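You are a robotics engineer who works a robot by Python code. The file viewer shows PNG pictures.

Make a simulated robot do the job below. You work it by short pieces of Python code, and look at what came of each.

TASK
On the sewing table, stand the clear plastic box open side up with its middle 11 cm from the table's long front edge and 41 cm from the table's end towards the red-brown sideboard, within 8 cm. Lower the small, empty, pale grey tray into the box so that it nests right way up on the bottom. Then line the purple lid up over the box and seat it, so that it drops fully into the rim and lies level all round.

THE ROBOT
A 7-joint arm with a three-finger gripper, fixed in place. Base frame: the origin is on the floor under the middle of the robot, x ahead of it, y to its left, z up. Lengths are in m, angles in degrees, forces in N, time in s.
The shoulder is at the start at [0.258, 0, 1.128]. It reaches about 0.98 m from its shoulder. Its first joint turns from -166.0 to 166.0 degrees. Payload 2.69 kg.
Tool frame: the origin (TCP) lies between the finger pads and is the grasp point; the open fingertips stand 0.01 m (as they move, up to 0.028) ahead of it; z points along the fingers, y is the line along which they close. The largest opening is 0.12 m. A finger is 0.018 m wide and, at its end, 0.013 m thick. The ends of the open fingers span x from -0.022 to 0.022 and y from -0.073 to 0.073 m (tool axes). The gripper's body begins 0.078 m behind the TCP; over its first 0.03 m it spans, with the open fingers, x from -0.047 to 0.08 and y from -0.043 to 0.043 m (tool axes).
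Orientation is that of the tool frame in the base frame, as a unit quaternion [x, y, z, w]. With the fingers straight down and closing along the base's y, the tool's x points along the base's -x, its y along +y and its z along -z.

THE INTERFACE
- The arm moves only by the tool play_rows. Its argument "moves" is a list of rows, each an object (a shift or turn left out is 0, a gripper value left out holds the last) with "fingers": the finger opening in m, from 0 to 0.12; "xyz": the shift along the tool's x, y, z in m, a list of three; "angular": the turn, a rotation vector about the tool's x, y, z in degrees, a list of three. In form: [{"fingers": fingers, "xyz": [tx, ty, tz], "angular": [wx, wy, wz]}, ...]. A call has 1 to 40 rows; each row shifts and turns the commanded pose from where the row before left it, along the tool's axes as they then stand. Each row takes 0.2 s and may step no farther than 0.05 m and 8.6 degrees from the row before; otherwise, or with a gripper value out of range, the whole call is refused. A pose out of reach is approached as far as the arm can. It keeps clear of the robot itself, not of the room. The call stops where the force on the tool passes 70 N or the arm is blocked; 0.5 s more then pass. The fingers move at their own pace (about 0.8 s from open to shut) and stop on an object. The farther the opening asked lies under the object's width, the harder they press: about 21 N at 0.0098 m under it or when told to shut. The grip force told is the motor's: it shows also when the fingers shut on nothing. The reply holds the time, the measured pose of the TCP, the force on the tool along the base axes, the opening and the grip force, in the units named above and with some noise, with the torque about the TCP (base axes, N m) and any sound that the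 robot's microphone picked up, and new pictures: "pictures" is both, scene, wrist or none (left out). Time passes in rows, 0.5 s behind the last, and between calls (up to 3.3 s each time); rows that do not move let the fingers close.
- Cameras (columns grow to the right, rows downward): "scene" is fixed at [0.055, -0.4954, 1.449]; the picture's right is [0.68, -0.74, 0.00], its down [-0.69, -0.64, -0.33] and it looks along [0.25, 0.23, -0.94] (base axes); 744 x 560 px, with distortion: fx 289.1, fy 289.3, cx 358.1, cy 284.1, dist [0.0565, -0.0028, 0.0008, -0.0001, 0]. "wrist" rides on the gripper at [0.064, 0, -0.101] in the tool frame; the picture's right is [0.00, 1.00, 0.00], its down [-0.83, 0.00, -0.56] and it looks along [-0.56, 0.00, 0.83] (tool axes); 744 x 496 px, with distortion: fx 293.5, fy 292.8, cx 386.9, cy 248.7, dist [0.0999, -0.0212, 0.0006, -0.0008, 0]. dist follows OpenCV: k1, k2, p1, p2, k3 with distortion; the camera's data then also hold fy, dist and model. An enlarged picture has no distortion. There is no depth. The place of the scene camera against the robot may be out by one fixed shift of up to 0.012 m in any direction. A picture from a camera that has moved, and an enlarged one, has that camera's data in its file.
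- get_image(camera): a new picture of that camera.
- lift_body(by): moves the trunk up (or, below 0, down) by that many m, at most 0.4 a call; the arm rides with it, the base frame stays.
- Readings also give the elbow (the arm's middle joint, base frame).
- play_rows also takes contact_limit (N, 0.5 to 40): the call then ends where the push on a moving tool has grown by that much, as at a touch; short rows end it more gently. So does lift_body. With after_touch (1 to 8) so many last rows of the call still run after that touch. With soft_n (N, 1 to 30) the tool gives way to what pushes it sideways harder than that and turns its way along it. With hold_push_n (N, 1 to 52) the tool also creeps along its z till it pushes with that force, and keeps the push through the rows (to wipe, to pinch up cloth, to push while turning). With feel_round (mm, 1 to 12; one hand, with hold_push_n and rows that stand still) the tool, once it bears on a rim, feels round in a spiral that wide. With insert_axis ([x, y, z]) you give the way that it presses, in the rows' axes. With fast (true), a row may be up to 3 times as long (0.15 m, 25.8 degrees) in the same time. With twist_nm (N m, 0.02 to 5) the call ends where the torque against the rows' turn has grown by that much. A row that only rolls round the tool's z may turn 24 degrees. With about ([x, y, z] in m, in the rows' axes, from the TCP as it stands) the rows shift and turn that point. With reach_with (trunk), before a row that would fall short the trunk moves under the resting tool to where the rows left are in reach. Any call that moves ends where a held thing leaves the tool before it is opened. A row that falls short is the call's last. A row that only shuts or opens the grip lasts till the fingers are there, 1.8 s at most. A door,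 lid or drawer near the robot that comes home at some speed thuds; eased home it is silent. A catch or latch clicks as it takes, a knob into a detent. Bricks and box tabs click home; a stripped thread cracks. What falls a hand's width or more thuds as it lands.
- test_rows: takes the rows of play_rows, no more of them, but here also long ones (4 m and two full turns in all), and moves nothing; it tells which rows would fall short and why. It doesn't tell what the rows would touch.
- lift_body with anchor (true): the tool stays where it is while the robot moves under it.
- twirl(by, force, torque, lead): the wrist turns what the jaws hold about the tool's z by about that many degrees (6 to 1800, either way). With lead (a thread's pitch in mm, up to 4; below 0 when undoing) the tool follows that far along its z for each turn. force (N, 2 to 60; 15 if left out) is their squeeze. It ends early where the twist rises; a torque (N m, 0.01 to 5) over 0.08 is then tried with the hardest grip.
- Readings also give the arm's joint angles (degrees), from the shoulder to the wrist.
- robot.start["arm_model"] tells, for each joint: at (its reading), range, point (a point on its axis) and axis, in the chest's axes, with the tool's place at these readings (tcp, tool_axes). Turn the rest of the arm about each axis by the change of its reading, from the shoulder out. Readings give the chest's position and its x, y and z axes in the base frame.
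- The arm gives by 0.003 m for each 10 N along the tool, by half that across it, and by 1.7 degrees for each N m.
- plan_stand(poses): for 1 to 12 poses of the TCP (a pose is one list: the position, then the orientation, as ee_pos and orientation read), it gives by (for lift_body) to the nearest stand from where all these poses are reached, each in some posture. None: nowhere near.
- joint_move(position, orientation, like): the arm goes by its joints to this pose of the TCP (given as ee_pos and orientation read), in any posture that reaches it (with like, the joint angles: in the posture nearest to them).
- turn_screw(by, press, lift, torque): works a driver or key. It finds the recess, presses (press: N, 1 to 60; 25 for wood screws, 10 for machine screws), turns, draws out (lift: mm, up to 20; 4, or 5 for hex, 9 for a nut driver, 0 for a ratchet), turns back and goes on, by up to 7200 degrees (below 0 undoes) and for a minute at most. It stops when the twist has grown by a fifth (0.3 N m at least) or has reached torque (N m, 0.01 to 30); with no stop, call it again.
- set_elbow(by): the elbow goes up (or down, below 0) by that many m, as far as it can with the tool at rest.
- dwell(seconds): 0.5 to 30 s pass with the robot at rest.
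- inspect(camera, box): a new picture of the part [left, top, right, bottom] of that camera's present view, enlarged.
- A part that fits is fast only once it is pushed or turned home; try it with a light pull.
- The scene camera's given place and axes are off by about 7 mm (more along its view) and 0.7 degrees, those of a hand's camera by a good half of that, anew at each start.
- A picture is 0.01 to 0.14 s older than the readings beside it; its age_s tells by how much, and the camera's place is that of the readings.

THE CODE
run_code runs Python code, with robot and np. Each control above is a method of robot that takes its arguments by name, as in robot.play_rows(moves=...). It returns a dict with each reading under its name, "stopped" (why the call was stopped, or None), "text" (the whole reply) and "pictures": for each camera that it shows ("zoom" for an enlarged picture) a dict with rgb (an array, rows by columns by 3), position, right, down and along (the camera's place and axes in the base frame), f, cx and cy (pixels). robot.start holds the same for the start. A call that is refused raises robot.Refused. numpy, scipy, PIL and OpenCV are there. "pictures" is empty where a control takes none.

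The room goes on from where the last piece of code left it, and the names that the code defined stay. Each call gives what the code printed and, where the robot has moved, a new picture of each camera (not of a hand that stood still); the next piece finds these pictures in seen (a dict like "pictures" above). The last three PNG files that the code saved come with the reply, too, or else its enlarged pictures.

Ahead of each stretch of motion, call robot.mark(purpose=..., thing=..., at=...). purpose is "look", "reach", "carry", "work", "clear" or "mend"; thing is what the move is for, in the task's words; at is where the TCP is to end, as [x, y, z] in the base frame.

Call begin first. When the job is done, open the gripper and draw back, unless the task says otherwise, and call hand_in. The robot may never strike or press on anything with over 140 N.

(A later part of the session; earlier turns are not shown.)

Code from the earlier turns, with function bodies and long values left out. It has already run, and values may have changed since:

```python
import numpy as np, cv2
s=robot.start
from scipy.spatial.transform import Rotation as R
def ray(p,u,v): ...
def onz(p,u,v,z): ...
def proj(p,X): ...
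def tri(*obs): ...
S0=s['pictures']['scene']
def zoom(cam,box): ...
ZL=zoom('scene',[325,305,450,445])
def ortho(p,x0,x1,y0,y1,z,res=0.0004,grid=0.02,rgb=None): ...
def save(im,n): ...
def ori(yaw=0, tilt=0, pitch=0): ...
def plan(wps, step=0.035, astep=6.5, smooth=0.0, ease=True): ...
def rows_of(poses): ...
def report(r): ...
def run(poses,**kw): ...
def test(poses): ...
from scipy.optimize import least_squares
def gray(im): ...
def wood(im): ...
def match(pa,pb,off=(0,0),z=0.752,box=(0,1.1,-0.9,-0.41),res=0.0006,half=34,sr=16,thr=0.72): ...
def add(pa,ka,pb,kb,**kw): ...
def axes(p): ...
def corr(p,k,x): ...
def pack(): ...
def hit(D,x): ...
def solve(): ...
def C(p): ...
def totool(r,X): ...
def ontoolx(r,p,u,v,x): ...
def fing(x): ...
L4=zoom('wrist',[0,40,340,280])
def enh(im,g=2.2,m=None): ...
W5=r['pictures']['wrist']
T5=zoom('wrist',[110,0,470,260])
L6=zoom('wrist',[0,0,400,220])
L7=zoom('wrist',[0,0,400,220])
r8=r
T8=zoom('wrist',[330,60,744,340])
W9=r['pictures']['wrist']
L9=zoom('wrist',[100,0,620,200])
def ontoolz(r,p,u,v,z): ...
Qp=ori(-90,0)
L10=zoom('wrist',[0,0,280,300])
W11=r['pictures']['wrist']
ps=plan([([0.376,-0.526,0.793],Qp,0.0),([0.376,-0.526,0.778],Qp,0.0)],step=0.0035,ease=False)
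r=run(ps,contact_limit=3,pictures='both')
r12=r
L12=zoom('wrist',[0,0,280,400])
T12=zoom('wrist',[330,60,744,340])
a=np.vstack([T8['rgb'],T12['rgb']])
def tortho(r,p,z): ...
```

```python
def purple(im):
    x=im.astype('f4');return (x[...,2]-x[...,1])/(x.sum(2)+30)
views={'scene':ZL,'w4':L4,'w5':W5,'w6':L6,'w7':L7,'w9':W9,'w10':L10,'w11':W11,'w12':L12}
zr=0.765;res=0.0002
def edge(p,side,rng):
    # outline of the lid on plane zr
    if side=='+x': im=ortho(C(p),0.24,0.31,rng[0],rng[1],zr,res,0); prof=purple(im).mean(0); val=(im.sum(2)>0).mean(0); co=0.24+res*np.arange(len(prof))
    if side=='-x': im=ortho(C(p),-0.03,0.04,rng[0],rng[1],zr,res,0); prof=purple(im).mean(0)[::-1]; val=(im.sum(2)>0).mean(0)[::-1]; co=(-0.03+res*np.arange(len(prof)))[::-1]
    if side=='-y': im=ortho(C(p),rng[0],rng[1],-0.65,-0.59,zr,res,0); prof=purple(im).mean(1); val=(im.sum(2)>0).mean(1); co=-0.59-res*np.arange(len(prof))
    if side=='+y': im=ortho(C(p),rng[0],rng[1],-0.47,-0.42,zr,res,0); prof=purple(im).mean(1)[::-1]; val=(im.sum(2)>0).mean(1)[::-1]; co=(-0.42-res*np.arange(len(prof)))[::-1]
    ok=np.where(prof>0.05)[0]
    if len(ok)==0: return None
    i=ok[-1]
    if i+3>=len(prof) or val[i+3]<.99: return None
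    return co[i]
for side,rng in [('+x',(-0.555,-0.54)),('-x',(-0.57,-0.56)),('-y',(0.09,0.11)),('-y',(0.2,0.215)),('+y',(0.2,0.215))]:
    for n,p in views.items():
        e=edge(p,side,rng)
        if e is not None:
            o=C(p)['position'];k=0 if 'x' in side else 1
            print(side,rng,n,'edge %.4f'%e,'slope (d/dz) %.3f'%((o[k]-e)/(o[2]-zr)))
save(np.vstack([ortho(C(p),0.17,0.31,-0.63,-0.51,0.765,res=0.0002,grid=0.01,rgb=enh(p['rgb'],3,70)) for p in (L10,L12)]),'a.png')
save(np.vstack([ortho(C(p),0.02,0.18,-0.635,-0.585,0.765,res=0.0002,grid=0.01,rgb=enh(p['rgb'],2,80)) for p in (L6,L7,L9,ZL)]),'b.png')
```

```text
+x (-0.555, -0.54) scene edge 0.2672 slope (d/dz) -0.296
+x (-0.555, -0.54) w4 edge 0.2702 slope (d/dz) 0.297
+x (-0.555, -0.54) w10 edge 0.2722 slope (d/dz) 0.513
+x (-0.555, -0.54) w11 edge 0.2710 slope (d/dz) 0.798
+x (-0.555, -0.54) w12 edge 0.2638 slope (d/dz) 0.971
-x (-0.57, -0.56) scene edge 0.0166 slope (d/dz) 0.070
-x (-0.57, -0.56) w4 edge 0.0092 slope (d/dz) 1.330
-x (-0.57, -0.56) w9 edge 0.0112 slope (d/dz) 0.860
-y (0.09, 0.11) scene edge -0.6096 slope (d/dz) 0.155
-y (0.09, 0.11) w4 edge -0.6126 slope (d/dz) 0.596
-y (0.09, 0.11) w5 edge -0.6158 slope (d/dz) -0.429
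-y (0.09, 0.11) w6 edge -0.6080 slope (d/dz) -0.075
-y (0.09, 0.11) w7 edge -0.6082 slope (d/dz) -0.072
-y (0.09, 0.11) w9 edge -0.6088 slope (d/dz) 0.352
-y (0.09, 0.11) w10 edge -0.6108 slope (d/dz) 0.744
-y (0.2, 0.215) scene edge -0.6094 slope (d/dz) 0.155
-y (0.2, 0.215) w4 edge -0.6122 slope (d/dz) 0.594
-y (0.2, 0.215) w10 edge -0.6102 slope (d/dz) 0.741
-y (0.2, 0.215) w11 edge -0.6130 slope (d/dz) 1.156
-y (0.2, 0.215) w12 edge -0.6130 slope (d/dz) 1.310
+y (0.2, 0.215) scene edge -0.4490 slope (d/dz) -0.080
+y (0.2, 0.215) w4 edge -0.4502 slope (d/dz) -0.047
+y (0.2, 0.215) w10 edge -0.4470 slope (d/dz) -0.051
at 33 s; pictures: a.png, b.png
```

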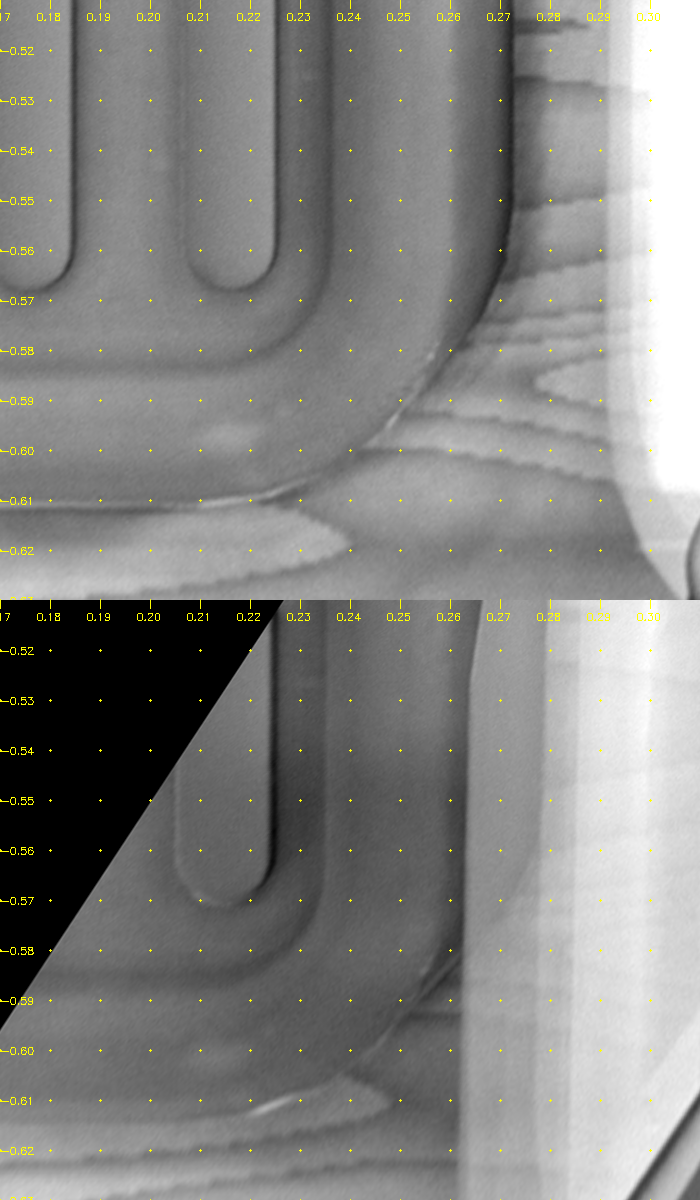

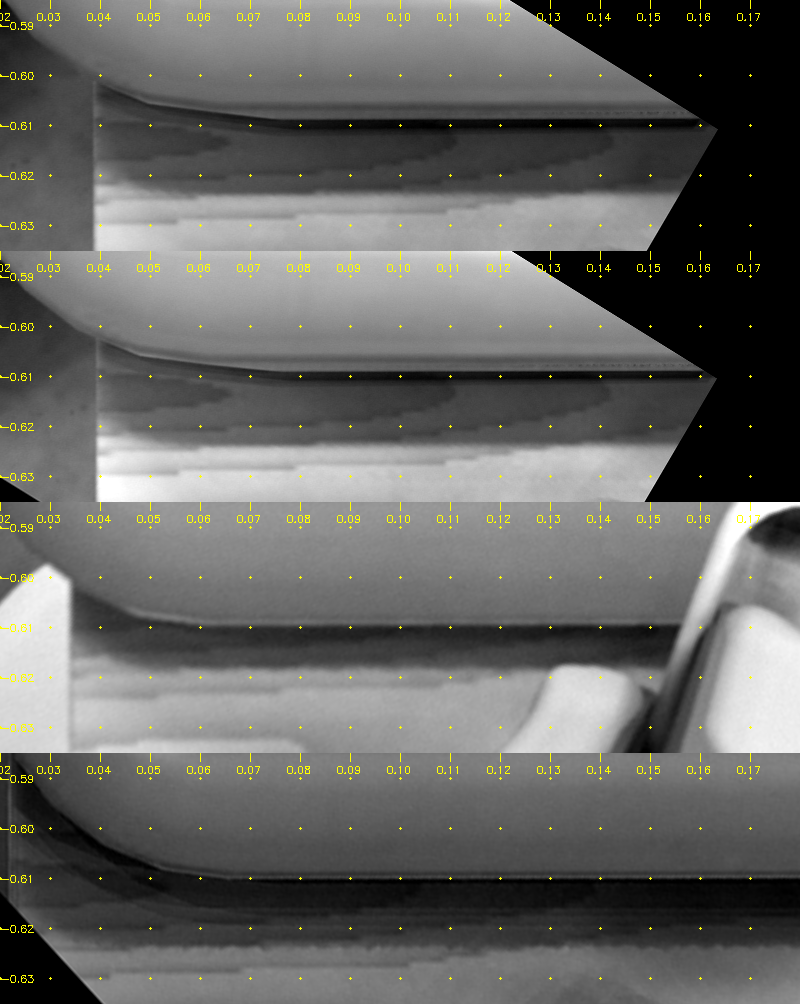

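```python
AM=s['arm_model']
AP=np.array(AM['point']);AX=np.array(AM['axis']);AX/=np.linalg.norm(AX,axis=1)[:,None];A0=np.array(AM['at']);RG=np.array(AM['range'])
def fk(q,chest):
    Rm=np.eye(3);t=np.zeros(3);pts=[]
    for i in range(7):
        pts.append(Rm@AP[i]+t)
        Ri=R.from_rotvec(AX[i]*np.radians(q[i]-A0[i])).as_matrix()
        t=t+Rm@(AP[i]-Ri@AP[i]);Rm=Rm@Ri
    return Rm@np.array(AM['tcp'])+t+chest,R.from_matrix(Rm@np.array(AM['tool_axes']).T),np.array(pts)+chest
def ik(p,Q,q0,chest,w=0.002):
    def f(q):
        a,B,_=fk(q,chest)
        return np.r_[(a-p)*100,(B*Q.inv()).as_rotvec()*20,(q-q0)*w]
    o=least_squares(f,np.clip(q0,RG[:,0]+1,RG[:,1]-1),bounds=(RG[:,0],RG[:,1]))
    return o.x,np.linalg.norm(o.fun[:6])
ch=np.array(r12['chest position']);q=np.array(r12['joint angles']);print(ch,fk(q,ch)[0],r12['ee_pos'])
path=plan([([0.376,-0.526,0.86],Qp,0.02),([0.141,-0.64,0.81],ori(0,10),0.0),([0.141,-0.63,0.783],ori(0,10),0.0),([0.141,-0.57,0.783],ori(0,10),0.0),([0.141,-0.57,0.82],ori(0,20),0.03),([0.141,-0.36,0.82],ori(0,70),0.05),([0.141,-0.345,0.762],ori(0,88),0.05),([0.141,-0.385,0.762],ori(0,88),0.05)])
for i,(p,Q,g) in enumerate(path):
    q,e=ik(p,Q,q,ch)
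    if i%3==0 or i==len(path)-1: print(i,p,q.round(0),round(e,3),'elbow',fk(q,ch)[2][3])
for tl in (90,80,70):
  print(tl,robot.plan_stand(poses=[[0.141,-0.345,0.762,*ori(0,tl).as_quat()],[0.141,-0.385,0.762,*ori(0,tl).as_quat()],[0.435,-0.44,0.85,*ori(0,tl).as_quat()]])['text'])
print(len(path))
print(robot.test_rows(moves=rows_of(path[:40]))['text'])
```

```text
[ 0.2626 -0.0014  1.1212] [ 0.3757 -0.5262  0.7893] [0.3766, -0.5263, 0.7868]
0 [ 0.3765 -0.5262  0.8022] [ 55.  59. -32.  98.  48.  37. -24.] 0.0 elbow [ 0.4457 -0.3025  1.2977]
3 [ 0.3568 -0.5353  0.8559] [ 56.  53. -34.  99.  42.  41. -29.] 0.0 elbow [ 0.4318 -0.2887  1.3316]
6 [ 0.3073 -0.5593  0.8454] [ 64.  54. -30.  96.  38.  37. -49.] 0.0 elbow [ 0.3922 -0.312   1.3266]
9 [ 0.2577 -0.5834  0.8348] [ 73.  55. -24.  93.  33.  33. -69.] 0.0 elbow [ 0.346  -0.3318  1.3196]
12 [ 0.2082 -0.6074  0.8243] [ 83.  56. -18.  89.  27.  31. -89.] 0.0 elbow [ 0.2942 -0.3469  1.3087]
15 [ 0.1586 -0.6315  0.8137] [  92.   59.  -12.   83.   21.   30. -108.] 0.0 elbow [ 0.2392 -0.3563  1.2914]
18 [ 0.141  -0.5926  0.783 ] [  98.   59.   -6.   91.   20.   22. -119.] 0.0 elbow [ 0.2077 -0.3517  1.294 ]
21 [ 0.141  -0.5495  0.82  ] [ 115.   50.   12.  113.   16.   -6. -125.] 0.001 elbow [ 0.1331 -0.2974  1.3481]
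24 [ 0.141  -0.4694  0.82  ] [ 135.   55.   25.  135.   -6.  -45. -121.] 0.0 elbow [ 0.0315 -0.2541  1.3178]
27 [ 0.141  -0.3894  0.82  ] [ 147.   71.   18.  146.  -32.  -80. -128.] 0.0 elbow [-0.0506 -0.2218  1.2166]
30 [ 0.141  -0.3499  0.7811] [ 152.   92.    9.  136.  -59.  -99. -135.] 0.0 elbow [-0.0819 -0.1872  1.0739]
33 [ 0.141 -0.385  0.762] [ 151.   96.   12.  127.  -60.  -99. -133.] 0.0 elbow [-0.0718 -0.1952  1.0442]
90 by: 0.1
80 by: 0.1
70 by: 0.1
34
would fall short: row 29, 30, 31, 32 (row 29: the arm would meet the robot's body; short by 0.021 m and 5.0 degrees; another posture of the arm reaches the last pose; with reach_with the robot looks for a place from which the rows are in reach)
at 33 s; pictures: scene, wrist
```

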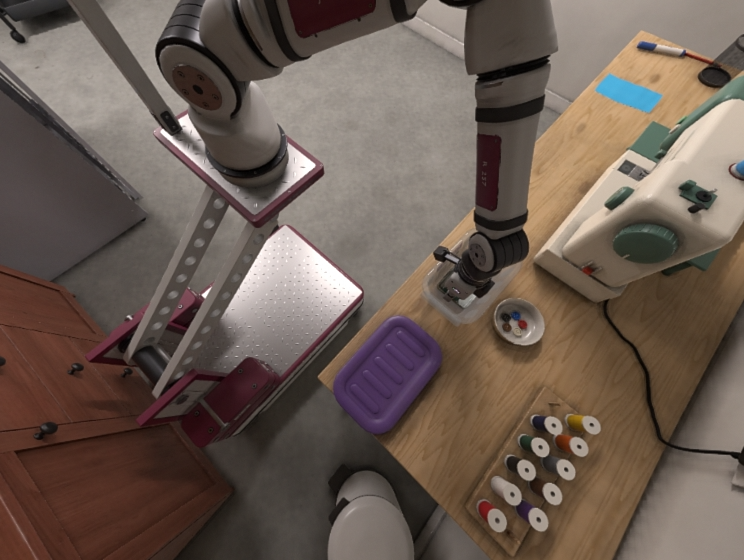

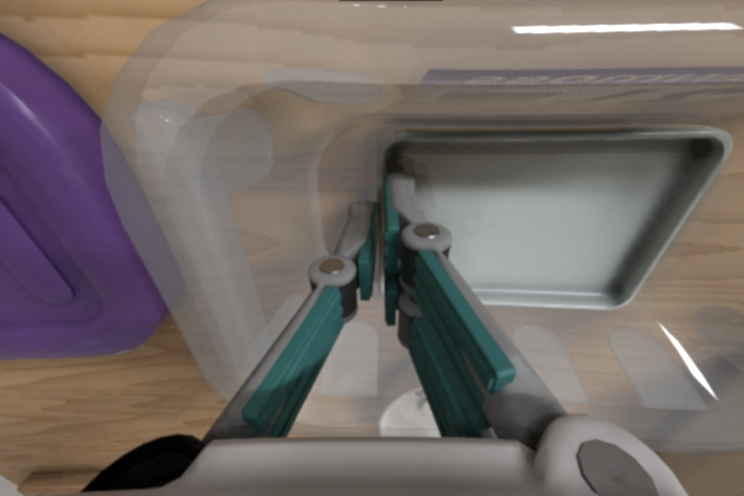

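```python
print('sideboard floor corner',onz(C(S0),233,490,0), 'lift platform',onz(C(S0),322,168,0.95),onz(C(S0),255,226,0.95),onz(C(S0),150,130,0.95))
def longtest(wps):
    return robot.test_rows(moves=rows_of([(np.array(p),Q,g) for p,Q,g in wps]))['text']
for yaw in (0,-15,15,-25):
  for tl in (88,78):
    Qg=ori(yaw,tl);d=Qg.apply([0,0,1]);tip=np.array([0.141,-0.412,0.762]);pg=tip-d*0.026
    w=[([0.376,-0.526,0.87],Qp,0.02),([0.141,-0.64,0.81],ori(0,0),0.0),([0.141,-0.57,0.783],ori(0,0),0.0),([0.141,-0.57,0.82],ori(0,10),0.03),([0.141,-0.39,0.82],ori(yaw,50),0.05),(pg-d*0.028,Qg,0.05),(pg,Qg,0.05),(pg+[0,-0.02,0.10],Qg,0.0),(pg+[0.294,-0.055,0.10],Qg,0.0)]
    print(yaw,tl,longtest(w))
```

```text
sideboard floor corner [-0.5596 -0.3863  0.    ] lift platform [ 0.3382 -0.1507  0.95  ] [ 0.1499 -0.154   0.95  ] [0.1535 0.1844 0.95  ]
0 88 would fall short: row 6, 7, 8, 9 (row 6: the arm would meet the robot's body; short by 0.044 m and 26.0 degrees; another posture of the arm reaches the last pose; with reach_with the robot looks for a place from which the rows are in reach)
0 78 would fall short: row 6, 7, 8, 9 (row 6: the arm would meet the robot's body; short by 0.033 m and 17.0 degrees; another posture of the arm reaches the last pose; with reach_with the robot looks for a place from which the rows are in reach)
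-15 88 would fall short: row 5, 6, 9 (row 5: joint 4 at its end (1 is at the shoulder); short by 0.015 m and 4.0 degrees; another posture of the arm reaches the last pose; with reach_with the robot looks for a place from which the rows are in reach)
-15 78 would fall short: row 5, 6, 8, 9 (row 5: joint 4 at its end (1 is at the shoulder); short by 0.015 m and 4.0 degrees; another posture of the arm reaches the last pose; with reach_with the robot looks for a place from which the rows are in reach)
15 88 every row is in reach
15 78 every row is in reach
-25 88 would fall short: row 5, 6 (row 5: joint 4 at its end (1 is at the shoulder); short by 0.013 m and 3.0 degrees; another posture of the arm reaches the last pose; with reach_with the robot looks for a place from which the rows are in reach)
-25 78 would fall short: row 5, 6, 8 (row 5: joint 4 at its end (1 is at the shoulder); short by 0.013 m and 3.0 degrees; another posture of the arm reaches the last pose; with reach_with the robot looks for a place from which the rows are in reach)
at 33 s; pictures: scene, wrist
```

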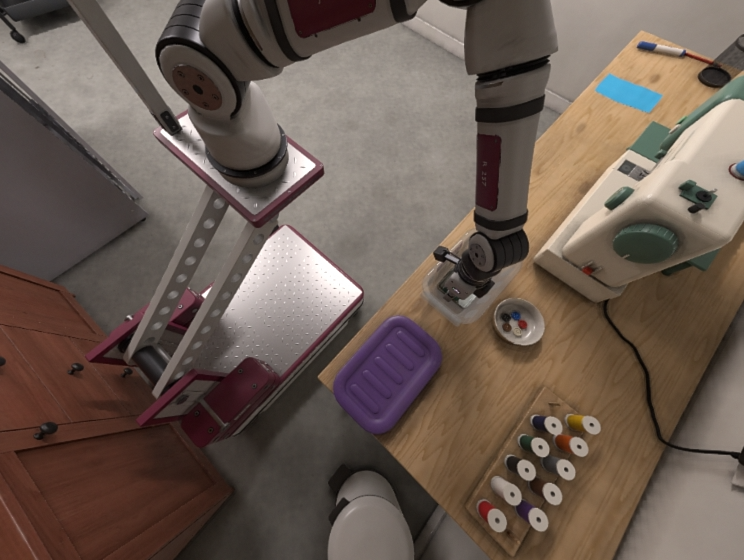

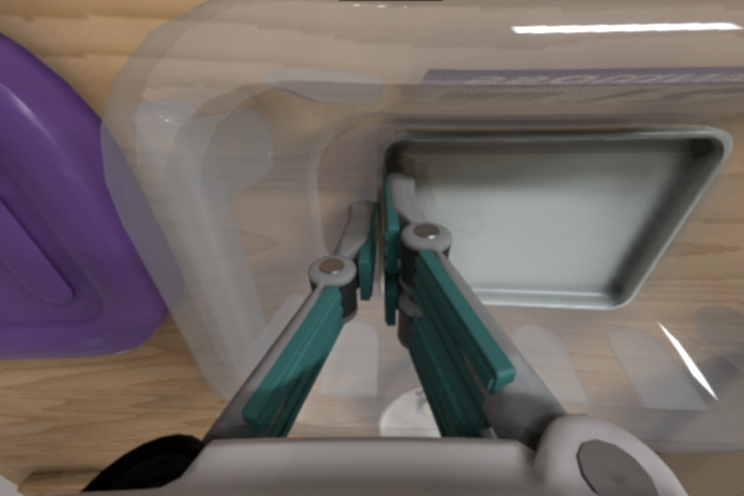

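```python
for yaw in (5,8,11,15):
  for tl in (90,):
    Qg=ori(yaw,tl);d=Qg.apply([0,0,1]);tip=np.array([0.141,-0.412,0.762]);pg=tip-d*0.026
    Qs=R.from_euler('x',10,degrees=True)*Qg
    w=[([0.376,-0.526,0.87],Qp,0.02),([0.141,-0.64,0.81],ori(0,0),0.0),([0.141,-0.57,0.783],ori(0,0),0.0),([0.141,-0.57,0.82],ori(0,10),0.03),([0.135,-0.39,0.82],ori(yaw,50),0.05),(pg-d*0.028,Qg,0.05),(pg,Qg,0.05),(pg+[0,-0.02,0.10],Qg,0.0),(pg+[0.294,-0.055,0.10],Qg,0.0),(pg+[0.294,-0.055,0.085],Qg,0.0),(pg+[0.294,-0.03,0.06],Qg,0.0)]
    print(yaw,tl,longtest(w))
    w=w[:8]+[(pg+[0.294,-0.055,0.10],ori(yaw,80),0.0),(pg+[0.294,-0.055,0.085],ori(yaw,78),0.0),(pg+[0.294,-0.03,0.06],ori(yaw,80),0.0)]
    print('  tilted seat',longtest(w))
print(ori(0,90).as_matrix(), ori(0,80).apply([0,0,1]))
```

```text
5 90 would fall short: row 6 (row 6: the arm would meet the robot's body; short by 0.013 m and 8.0 degrees; another posture of the arm reaches the last pose; with reach_with the robot looks for a place from which the rows are in reach)
  tilted seat would fall short: row 6 (row 6: the arm would meet the robot's body; short by 0.013 m and 8.0 degrees; another posture of the arm reaches the last pose; with reach_with the robot looks for a place from which the rows are in reach)
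8 90 would fall short: row 6 (row 6: the arm would meet the robot's body; short by 0.011 m and 7.0 degrees; another posture of the arm reaches the last pose; with reach_with the robot looks for a place from which the rows are in reach)
  tilted seat would fall short: row 6 (row 6: the arm would meet the robot's body; short by 0.011 m and 7.0 degrees; another posture of the arm reaches the last pose; with reach_with the robot looks for a place from which the rows are in reach)
11 90 would fall short: row 6 (row 6: the arm would meet the robot's body; short by 0.008 m and 5.0 degrees; another posture of the arm reaches the last pose; with reach_with the robot looks for a place from which the rows are in reach)
  tilted seat would fall short: row 6 (row 6: the arm would meet the robot's body; short by 0.008 m and 5.0 degrees; another posture of the arm reaches the last pose; with reach_with the robot looks for a place from which the rows are in reach)
15 90 every row is in reach
  tilted seat every row is in reach
[[-1.  0.  0.]
 [ 0.  0. -1.]
 [-0. -1. -0.]] [ 0.     -0.9848 -0.1736]
at 33 s; pictures: scene, wrist
```

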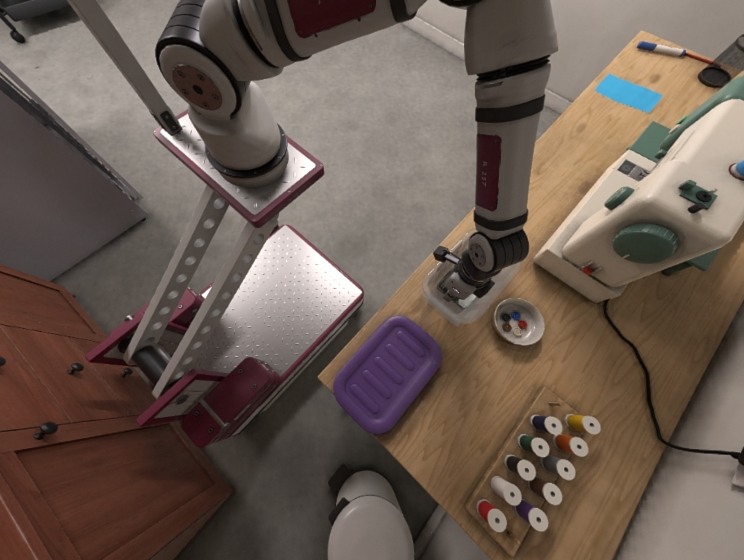

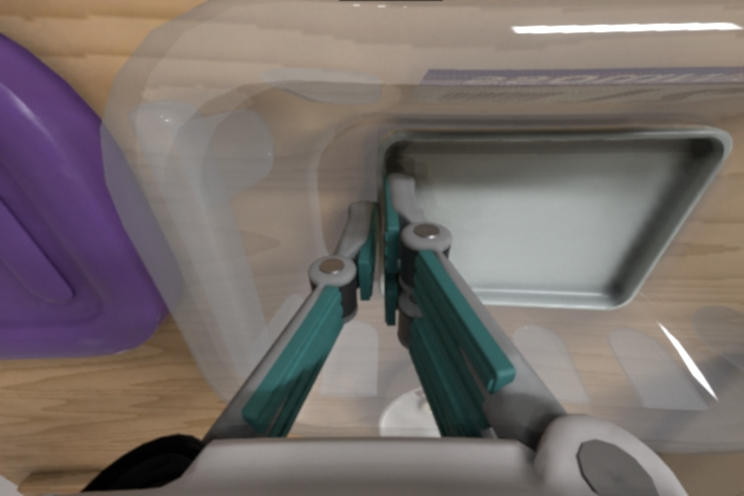

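```python
p0=np.array([0.3766,-0.5263,0.7865])
robot.mark(purpose='clear',thing='pale grey tray',at=[0.3766,-0.526,0.865])
r=run([(p0,Qp,0.016)],pictures='none')
ps=plan([([0.3766,-0.5263,0.868],Qp,0.016)],step=0.028)
r=run(ps,pictures='both')
r13=r;W13=r['pictures']['wrist']
T13=zoom('wrist',[300,20,744,320])
```

```text
err mm [-0.3  1.3  0. ] deg [ 0.     -0.1621  0.3242]
{'stopped': None, 'clock': 33.7, 'ee_pos': [0.3763, -0.525, 0.7865], 'ft_force': [0.3, -0.5, 0.6], 'moment': [0.03, 0.03, 0.03], 'finger_gap': 0.0159, 'gripper_force': 0.1, 'joint angles': [56.2, 60.2, -30.7, 97.7, 48.7, 36.3, -25.4]}
err mm [-0.7  2.   0.5] deg [ 0.     -0.1621  0.3242]
{'stopped': None, 'clock': 35.0, 'ee_pos': [0.3759, -0.5243, 0.8685], 'ft_force': [-0.9, -0.5, 0.0], 'moment': [-0.01, 0.02, -0.03], 'finger_gap': 0.0159, 'gripper_force': 0.0, 'joint angles': [52.6, 51.7, -36.0, 99.9, 42.8, 42.9, -21.2]}
at 35 s; pictures: scene, wrist, 115_zoom.png
```

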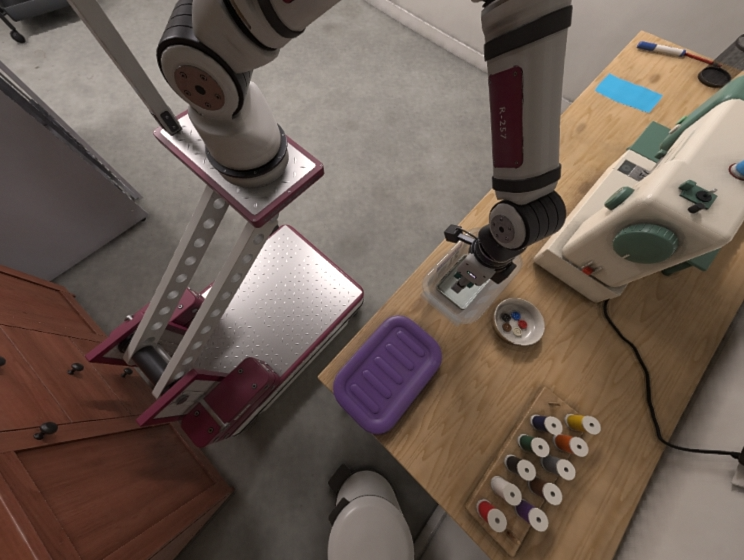

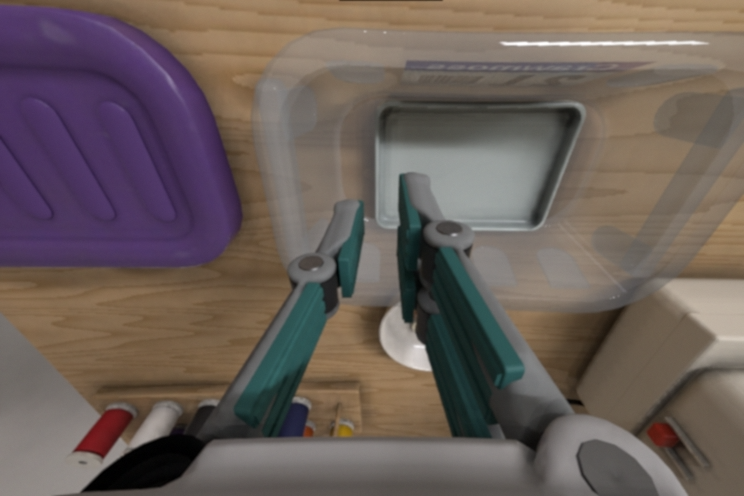

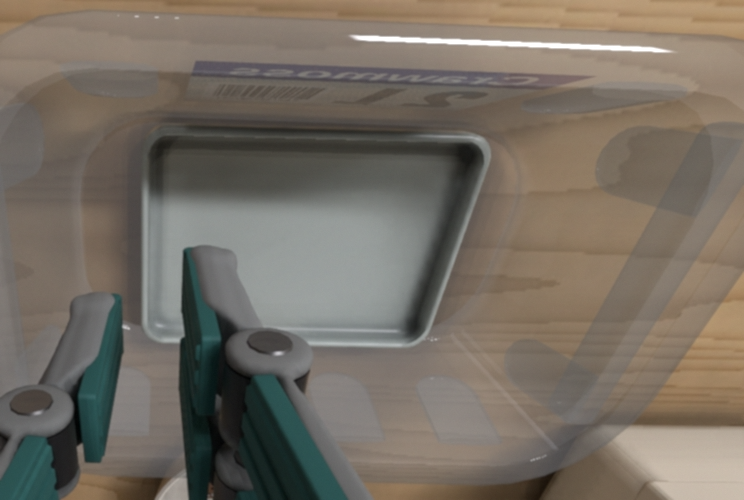

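```python
a=np.vstack([ortho(C(T13),0.35,0.53,-0.585,-0.465,0.767,res=0.00025,grid=0.01),ortho(C(T5),0.08,0.26,-0.77,-0.65,0.763,res=0.00025,grid=0.01)[:10]])
save(a,'a.png')
save(ortho(C(W13),0.29,0.57,-0.62,-0.43,0.823,res=0.00035),'b.png')
```

```text
Traceback (most recent call last):
  File "code37", line 1, in <module>
    a=np.vstack([ortho(C(T13),0.35,0.53,-0.585,-0.465,0.767,res=0.00025,grid=0.01),ortho(C(T5),0.08,0.26,-0.77,-0.65,0.763,res=0.00025,grid=0.01)[:10]])
ValueError: all the input array dimensions except for the concatenation axis must match exactly, but along dimension 1, the array at index 0 has size 721 and the array at index 1 has size 720
at 35 s; pictures: none, as the robot has not moved
```

```python
save(ortho(C(T13),0.35,0.53,-0.585,-0.465,0.767,res=0.00025,grid=0.01),'a.png')
save(ortho(C(W13),0.29,0.57,-0.62,-0.43,0.823,res=0.00035),'b.png')
```

```text
at 35 s; pictures: a.png, b.png
```

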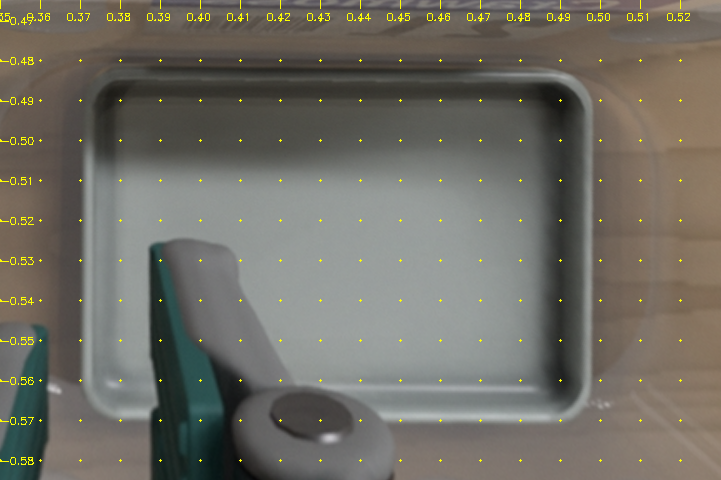

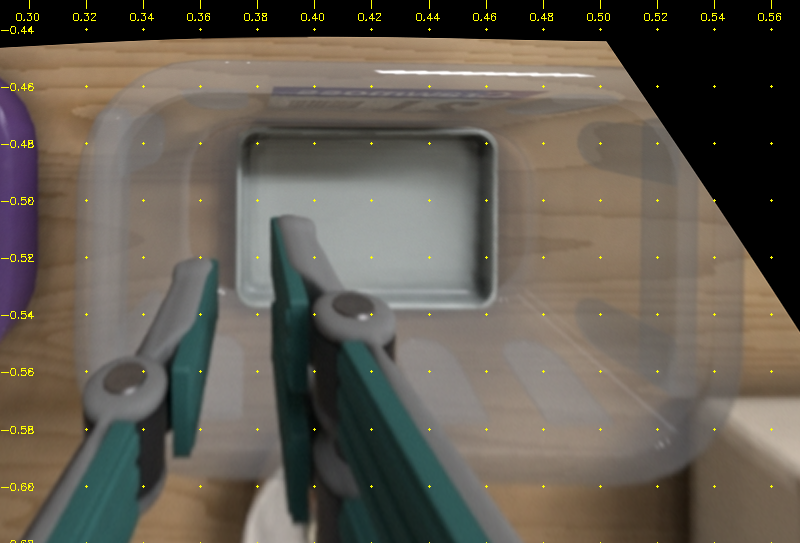

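```python
robot.mark(purpose='reach',thing='purple lid',at=[0.141,-0.636,0.785])
Q0=ori(0,0)
ps=plan([([0.29,-0.57,0.868],ori(-58,0),0.008),([0.16,-0.632,0.835],ori(-8,0),0.003),([0.141,-0.638,0.81],Q0,0.003)],step=0.035,astep=7.8,smooth=1.2)
t=robot.test_rows(moves=rows_of(ps))['text'];print(t)
r=run(ps,pictures='both')
r14=r;W14=r['pictures']['wrist'];S14=r['pictures']['scene']
ZB14=zoom('scene',[410,215,535,335])
ZL14=zoom('scene',[310,300,450,445])
L14=zoom('wrist',[340,0,744,330])
```

```text
every row is in reach
err mm [ 0.9  0.2 -0.7] deg [ 0.1146 -0.1146  0.3438]
{'stopped': None, 'clock': 38.4, 'ee_pos': [0.1419, -0.6378, 0.8093], 'ft_force': [-0.2, 0.1, 0.7], 'moment': [-0.04, -0.01, -0.03], 'finger_gap': 0.0029, 'gripper_force': 0.0, 'joint angles': [93.6, 64.9, -13.4, 69.5, 16.7, 47.6, -111.1]}
at 38 s; pictures: scene, wrist, 119_zoom.png, 120_zoom.png, 121_zoom.png
```

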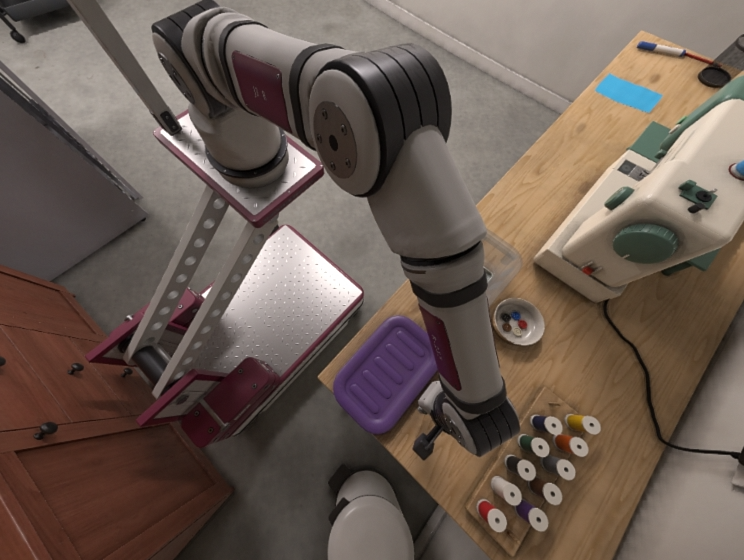

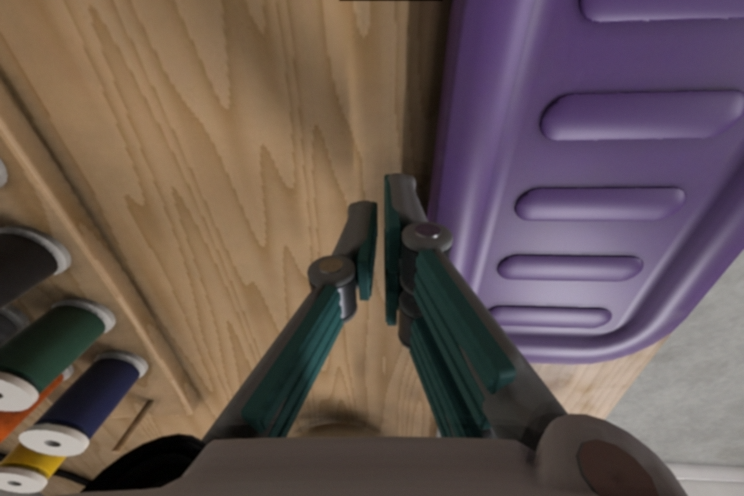

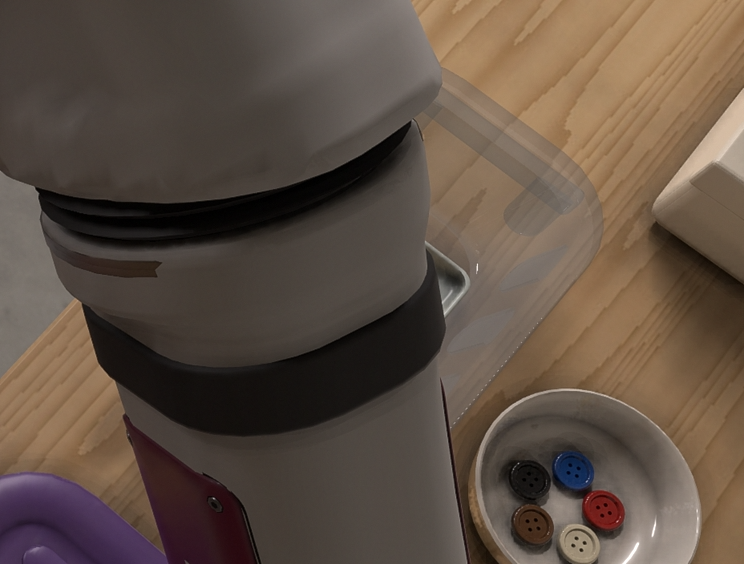

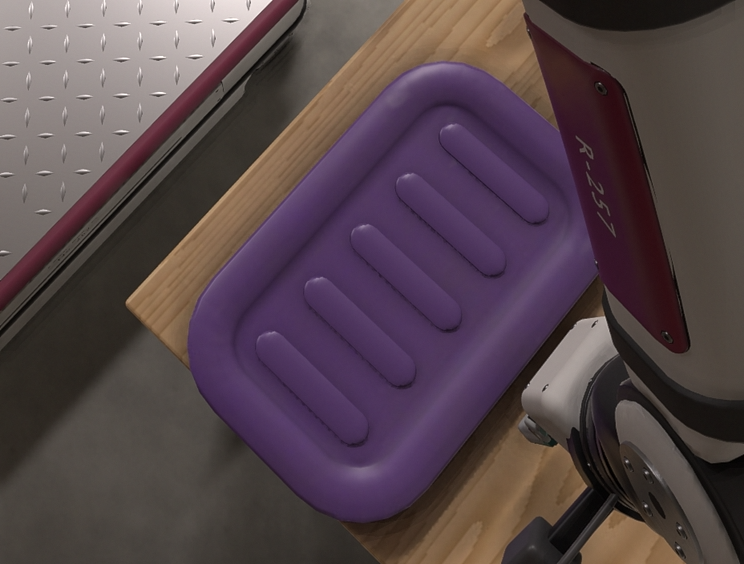

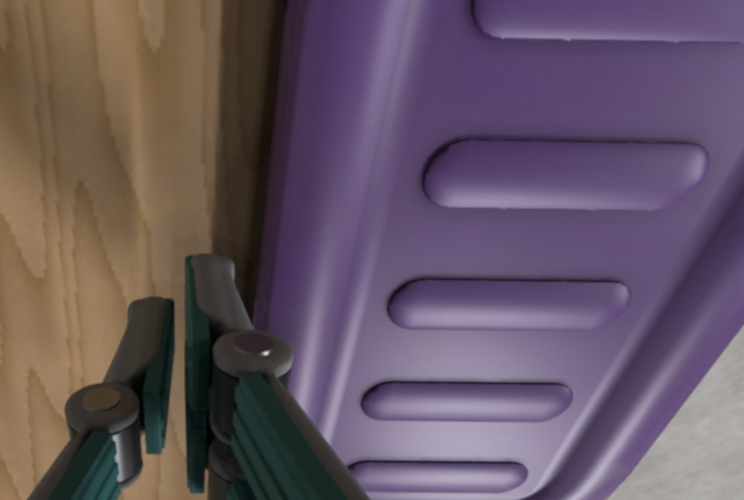

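```python
save(np.vstack([ortho(C(p),0.0,0.30,-0.66,-0.40,z,res=0.0005) for p,z in ((W14,0.753),(ZL14,0.751))]),'a.png')
```

```text
at 38 s; pictures: a.png
```

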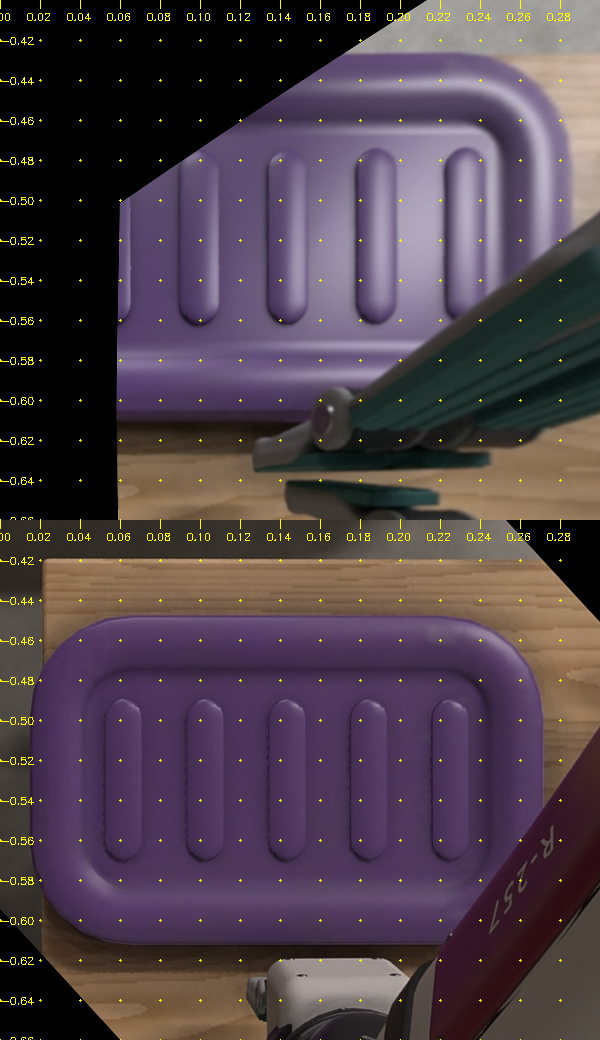

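```python
robot.mark(purpose='work',thing='purple lid',at=[0.141,-0.570,0.785])
ps=plan([([0.141,-0.636,0.786],Q0,0.003),([0.141,-0.570,0.786],Q0,0.003)],step=0.011,smooth=0.7)
r=run(ps,pictures='both')
r15=r;W15=r['pictures']['wrist']
ZL15=zoom('scene',[295,285,445,440])
save(np.vstack([ortho(C(p),0.0,0.30,-0.62,-0.36,z,res=0.0005) for p,z in ((W15,0.768),(ZL15,0.766))]),'a.png')
```

```text
err mm [ 0.2 -0.7  1.8] deg [ 0.     -0.1146  0.3438]
{'stopped': None, 'clock': 40.9, 'ee_pos': [0.1412, -0.5707, 0.7878], 'ft_force': [-0.1, -0.1, 0.7], 'moment': [-0.08, -0.02, 0.01], 'finger_gap': 0.0029, 'gripper_force': 0.0, 'joint angles': [94.8, 59.7, -11.1, 86.8, 17.0, 35.1, -114.7]}
at 41 s; pictures: scene, wrist, a.png
```

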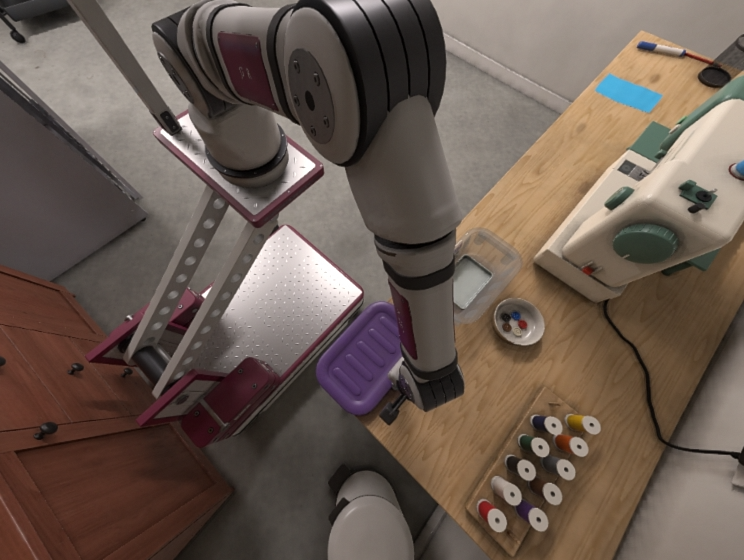

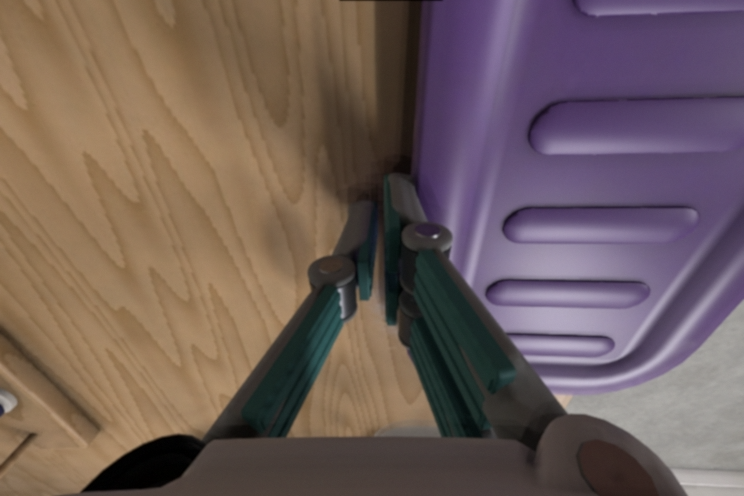

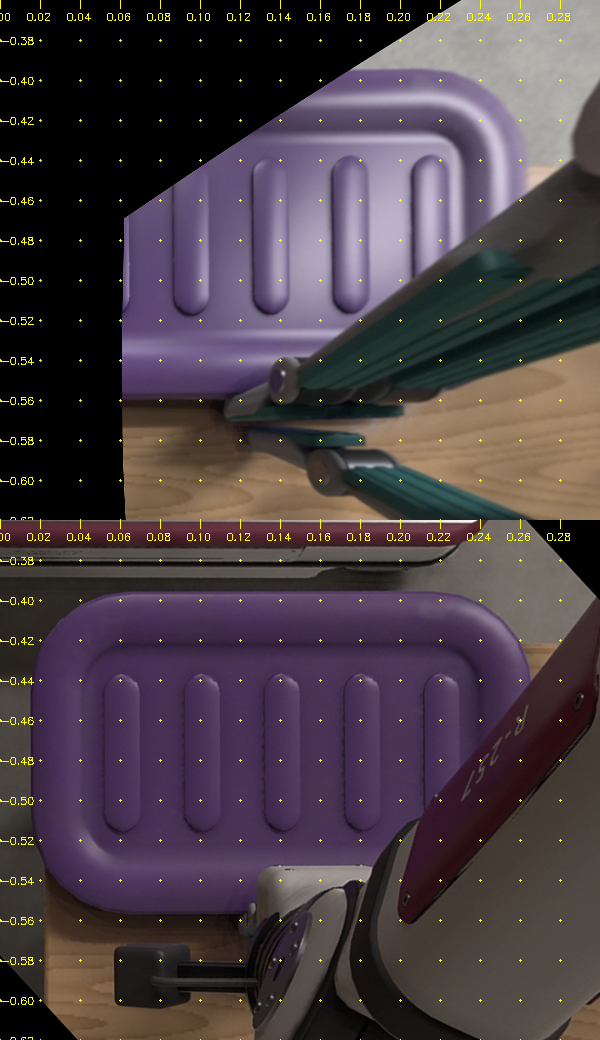

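```python
def handpts(g):
    tipz=np.interp(g,[0,0.026,0.06,0.12],[0.028,0.027,0.022,0.010]);P=[]
    for sgn,xs in ((-1,(-.009,.009)),(1,(-.022,0,.022))):
        for x in xs:
            for z in np.linspace(tipz-0.045,tipz,6):
                for y in (g/2,g/2+.013): P.append([x,sgn*y,z])
            for y in (g/2+.004,g/2+.024): P.append([x,sgn*y,tipz-0.052])
    for x in(-.047,.08):
        for y in(-.045,.045):
            for z in(-.078,-.12,-.2): P.append([x,y,z])
    return np.array(P)
def boxdist(P,lo,hi):
    d=np.maximum(np.array(lo)-P,P-np.array(hi));return np.linalg.norm(np.maximum(d,0),axis=1)+np.minimum(d.max(1),0)
def clear(poses,obst):
    out=[]
    for p,Q,g in poses:
        P=Q.apply(handpts(g))+p
        out.append([round(float(boxdist(P,*o).min())*1000,1) for o in obst])
    return out
TAB=([0.02,-1.03,0.70],[1.5,-0.4195,0.752]);LID=([0.012,-0.557,0.752],[0.266,-0.395,0.774])
wps=[([0.141,-0.575,0.828],ori(0,4),0.02),([0.137,-0.47,0.835],ori(10,30),0.045),([0.13,-0.378,0.818],ori(17,60),0.05),([0.128,-0.356,0.785],ori(17,77),0.05),([0.129,-0.358,0.763],ori(16,87),0.05)]
ps=plan(wps,step=0.03,astep=7,smooth=0.8)
print(len(ps),clear(ps,[TAB,LID]))
Qg=ori(7,90);pg=np.array([0.136,-0.387,0.7625])
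print(robot.test_rows(moves=rows_of(ps+[(pg,Qg,0.05),(pg+[0,-0.02,0.10],Qg,0.0),(pg+[0.296,-0.055,0.10],Qg,0.0),(pg+[0.296,-0.055,0.075],ori(7,80),0.0)]))['text'])
```

```text
16 [[18.7, -2.0], [38.1, 16.1], [46.4, 24.4], [46.0, 24.0], [45.4, 23.4], [44.2, 22.2], [40.5, 18.5], [35.1, 13.1], [30.3, 8.0], [31.6, 3.5], [36.5, 6.4], [38.5, 7.9], [38.4, 12.7], [38.0, 13.7], [35.6, 15.6], [34.2, 16.7]]
every row is in reach
at 41 s; pictures: scene, wrist
```

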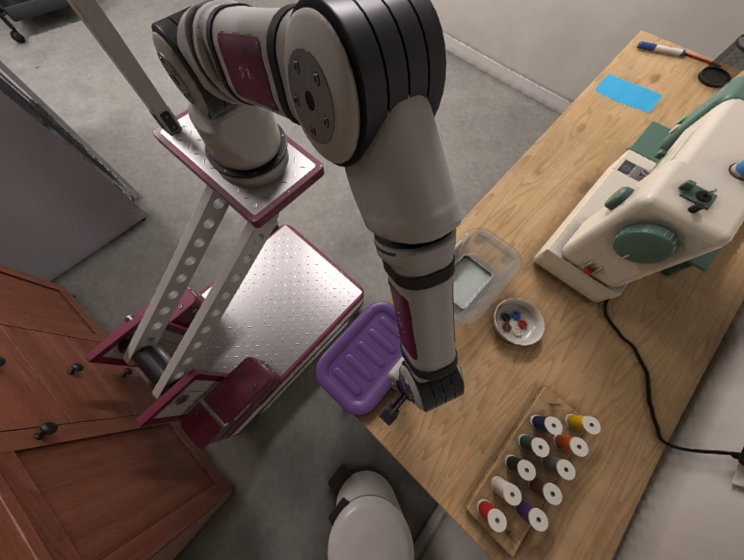

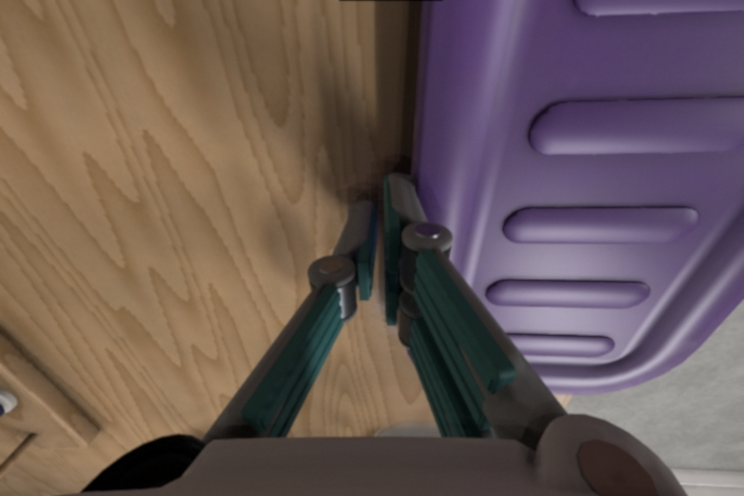

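```python
wps=[([0.141,-0.580,0.828],ori(0,2),0.003),([0.137,-0.47,0.845],ori(10,30),0.04),([0.13,-0.378,0.832],ori(17,60),0.048),([0.128,-0.356,0.79],ori(17,77),0.05),([0.129,-0.359,0.763],ori(16,87),0.05)]
ps=plan(wps,step=0.028,astep=6.5,smooth=0.8)
print(len(ps),[c[1] for c in clear(ps,[TAB,LID])])
t=robot.test_rows(moves=rows_of(ps+[(pg,Qg,0.05)]))['text'];print(t)
if 'every row' in t:
    robot.mark(purpose='reach',thing='purple lid',at=list(map(float,pg)))
    r=run(ps,pictures='both')
    r16=r;W16=r['pictures']['wrist'];S16=r['pictures']['scene']
    ZL16=zoom('scene',[275,260,445,440])
    L16=zoom('wrist',[270,0,500,330])
```

```text
18 [1.4, 14.9, 26.1, 28.5, 29.7, 31.1, 31.9, 30.0, 26.0, 22.2, 18.8, 15.1, 11.6, 10.6, 13.3, 13.1, 14.5, 16.0]
every row is in reach
err mm [ 0.6 -1.6 -0.2] deg [0.2476 0.1811 0.1827]
{'stopped': None, 'clock': 45.7, 'ee_pos': [0.1296, -0.3606, 0.7628], 'ft_force': [-1.0, 0.3, 0.3], 'moment': [-0.01, -0.03, 0.0], 'finger_gap': 0.0492, 'gripper_force': 0.1, 'joint angles': [160.3, 91.0, 9.9, 123.1, -79.8, -81.1, -125.2]}
at 46 s; pictures: scene, wrist, 130_zoom.png, 131_zoom.png
```

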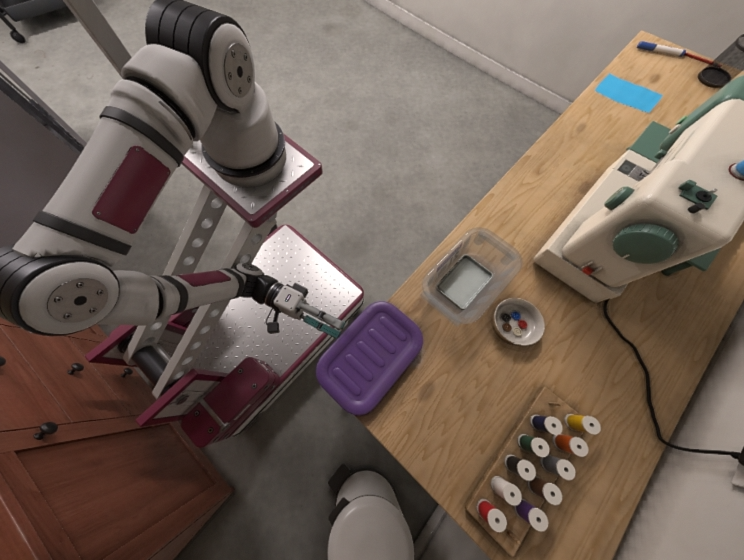

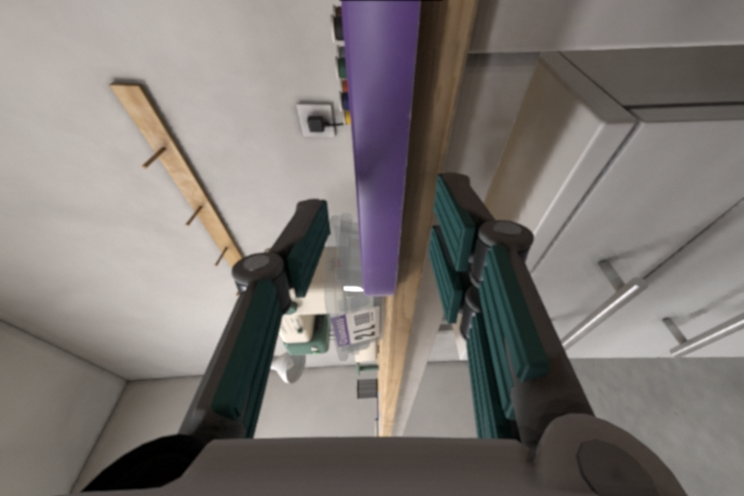

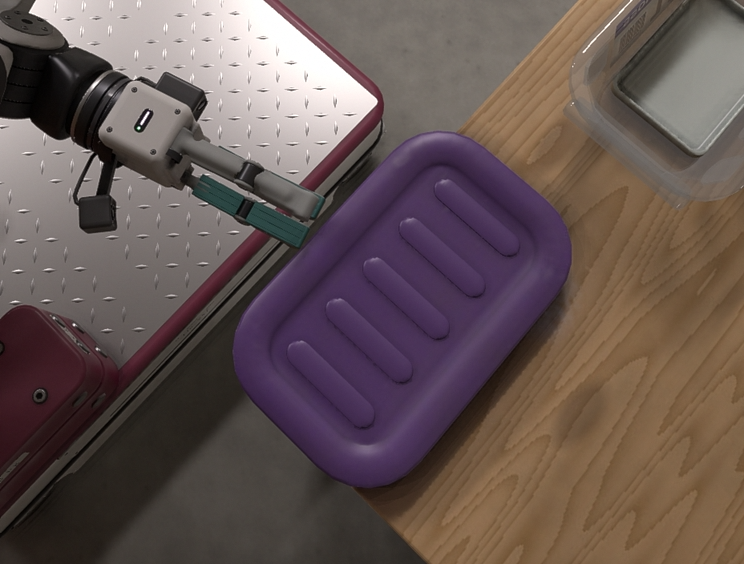

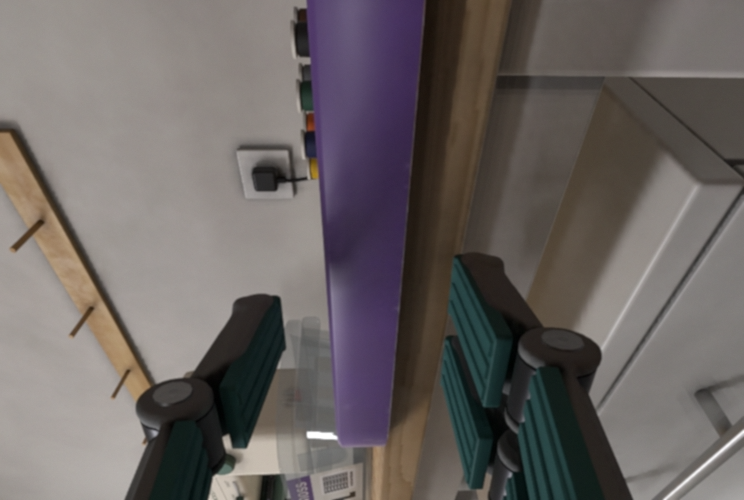

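```python
def ony(p,u,v,y):
    o,d=ray(p,u,v); return o+d*(y-o[1])/d[1]
for uv in [(307,5),(424,5),(322,230),(406,230),(333,380),(393,380)]: print(uv,ony(C(L16),*uv,-0.396 if uv[0]>380 else -0.40))
print('table lower edge',ony(C(L16),499,76,-0.4195))
BS=zoom('wrist',[315,200,405,370])
ZB16=zoom('scene',[410,215,535,335])
save(BS['rgb'],'a.png')
save(np.vstack([ortho(C(ZB16),0.29,0.57,-0.62,-0.43,0.823,res=0.00035)]),'b.png')
save(ortho(C(ZL16),0.0,0.30,-0.58,-0.33,0.766,res=0.0004),'c.png')
```

```text
(307, 5) [ 0.0608 -0.4     0.7731]
(424, 5) [ 0.0596 -0.396   0.7504]
(322, 230) [ 0.1114 -0.4     0.7733]
(406, 230) [ 0.109  -0.396   0.7501]
(333, 380) [ 0.1785 -0.4     0.7733]
(393, 380) [ 0.1744 -0.396   0.7502]
table lower edge [ 0.079  -0.4195  0.7259]
at 46 s; pictures: a.png, b.png, c.png
```

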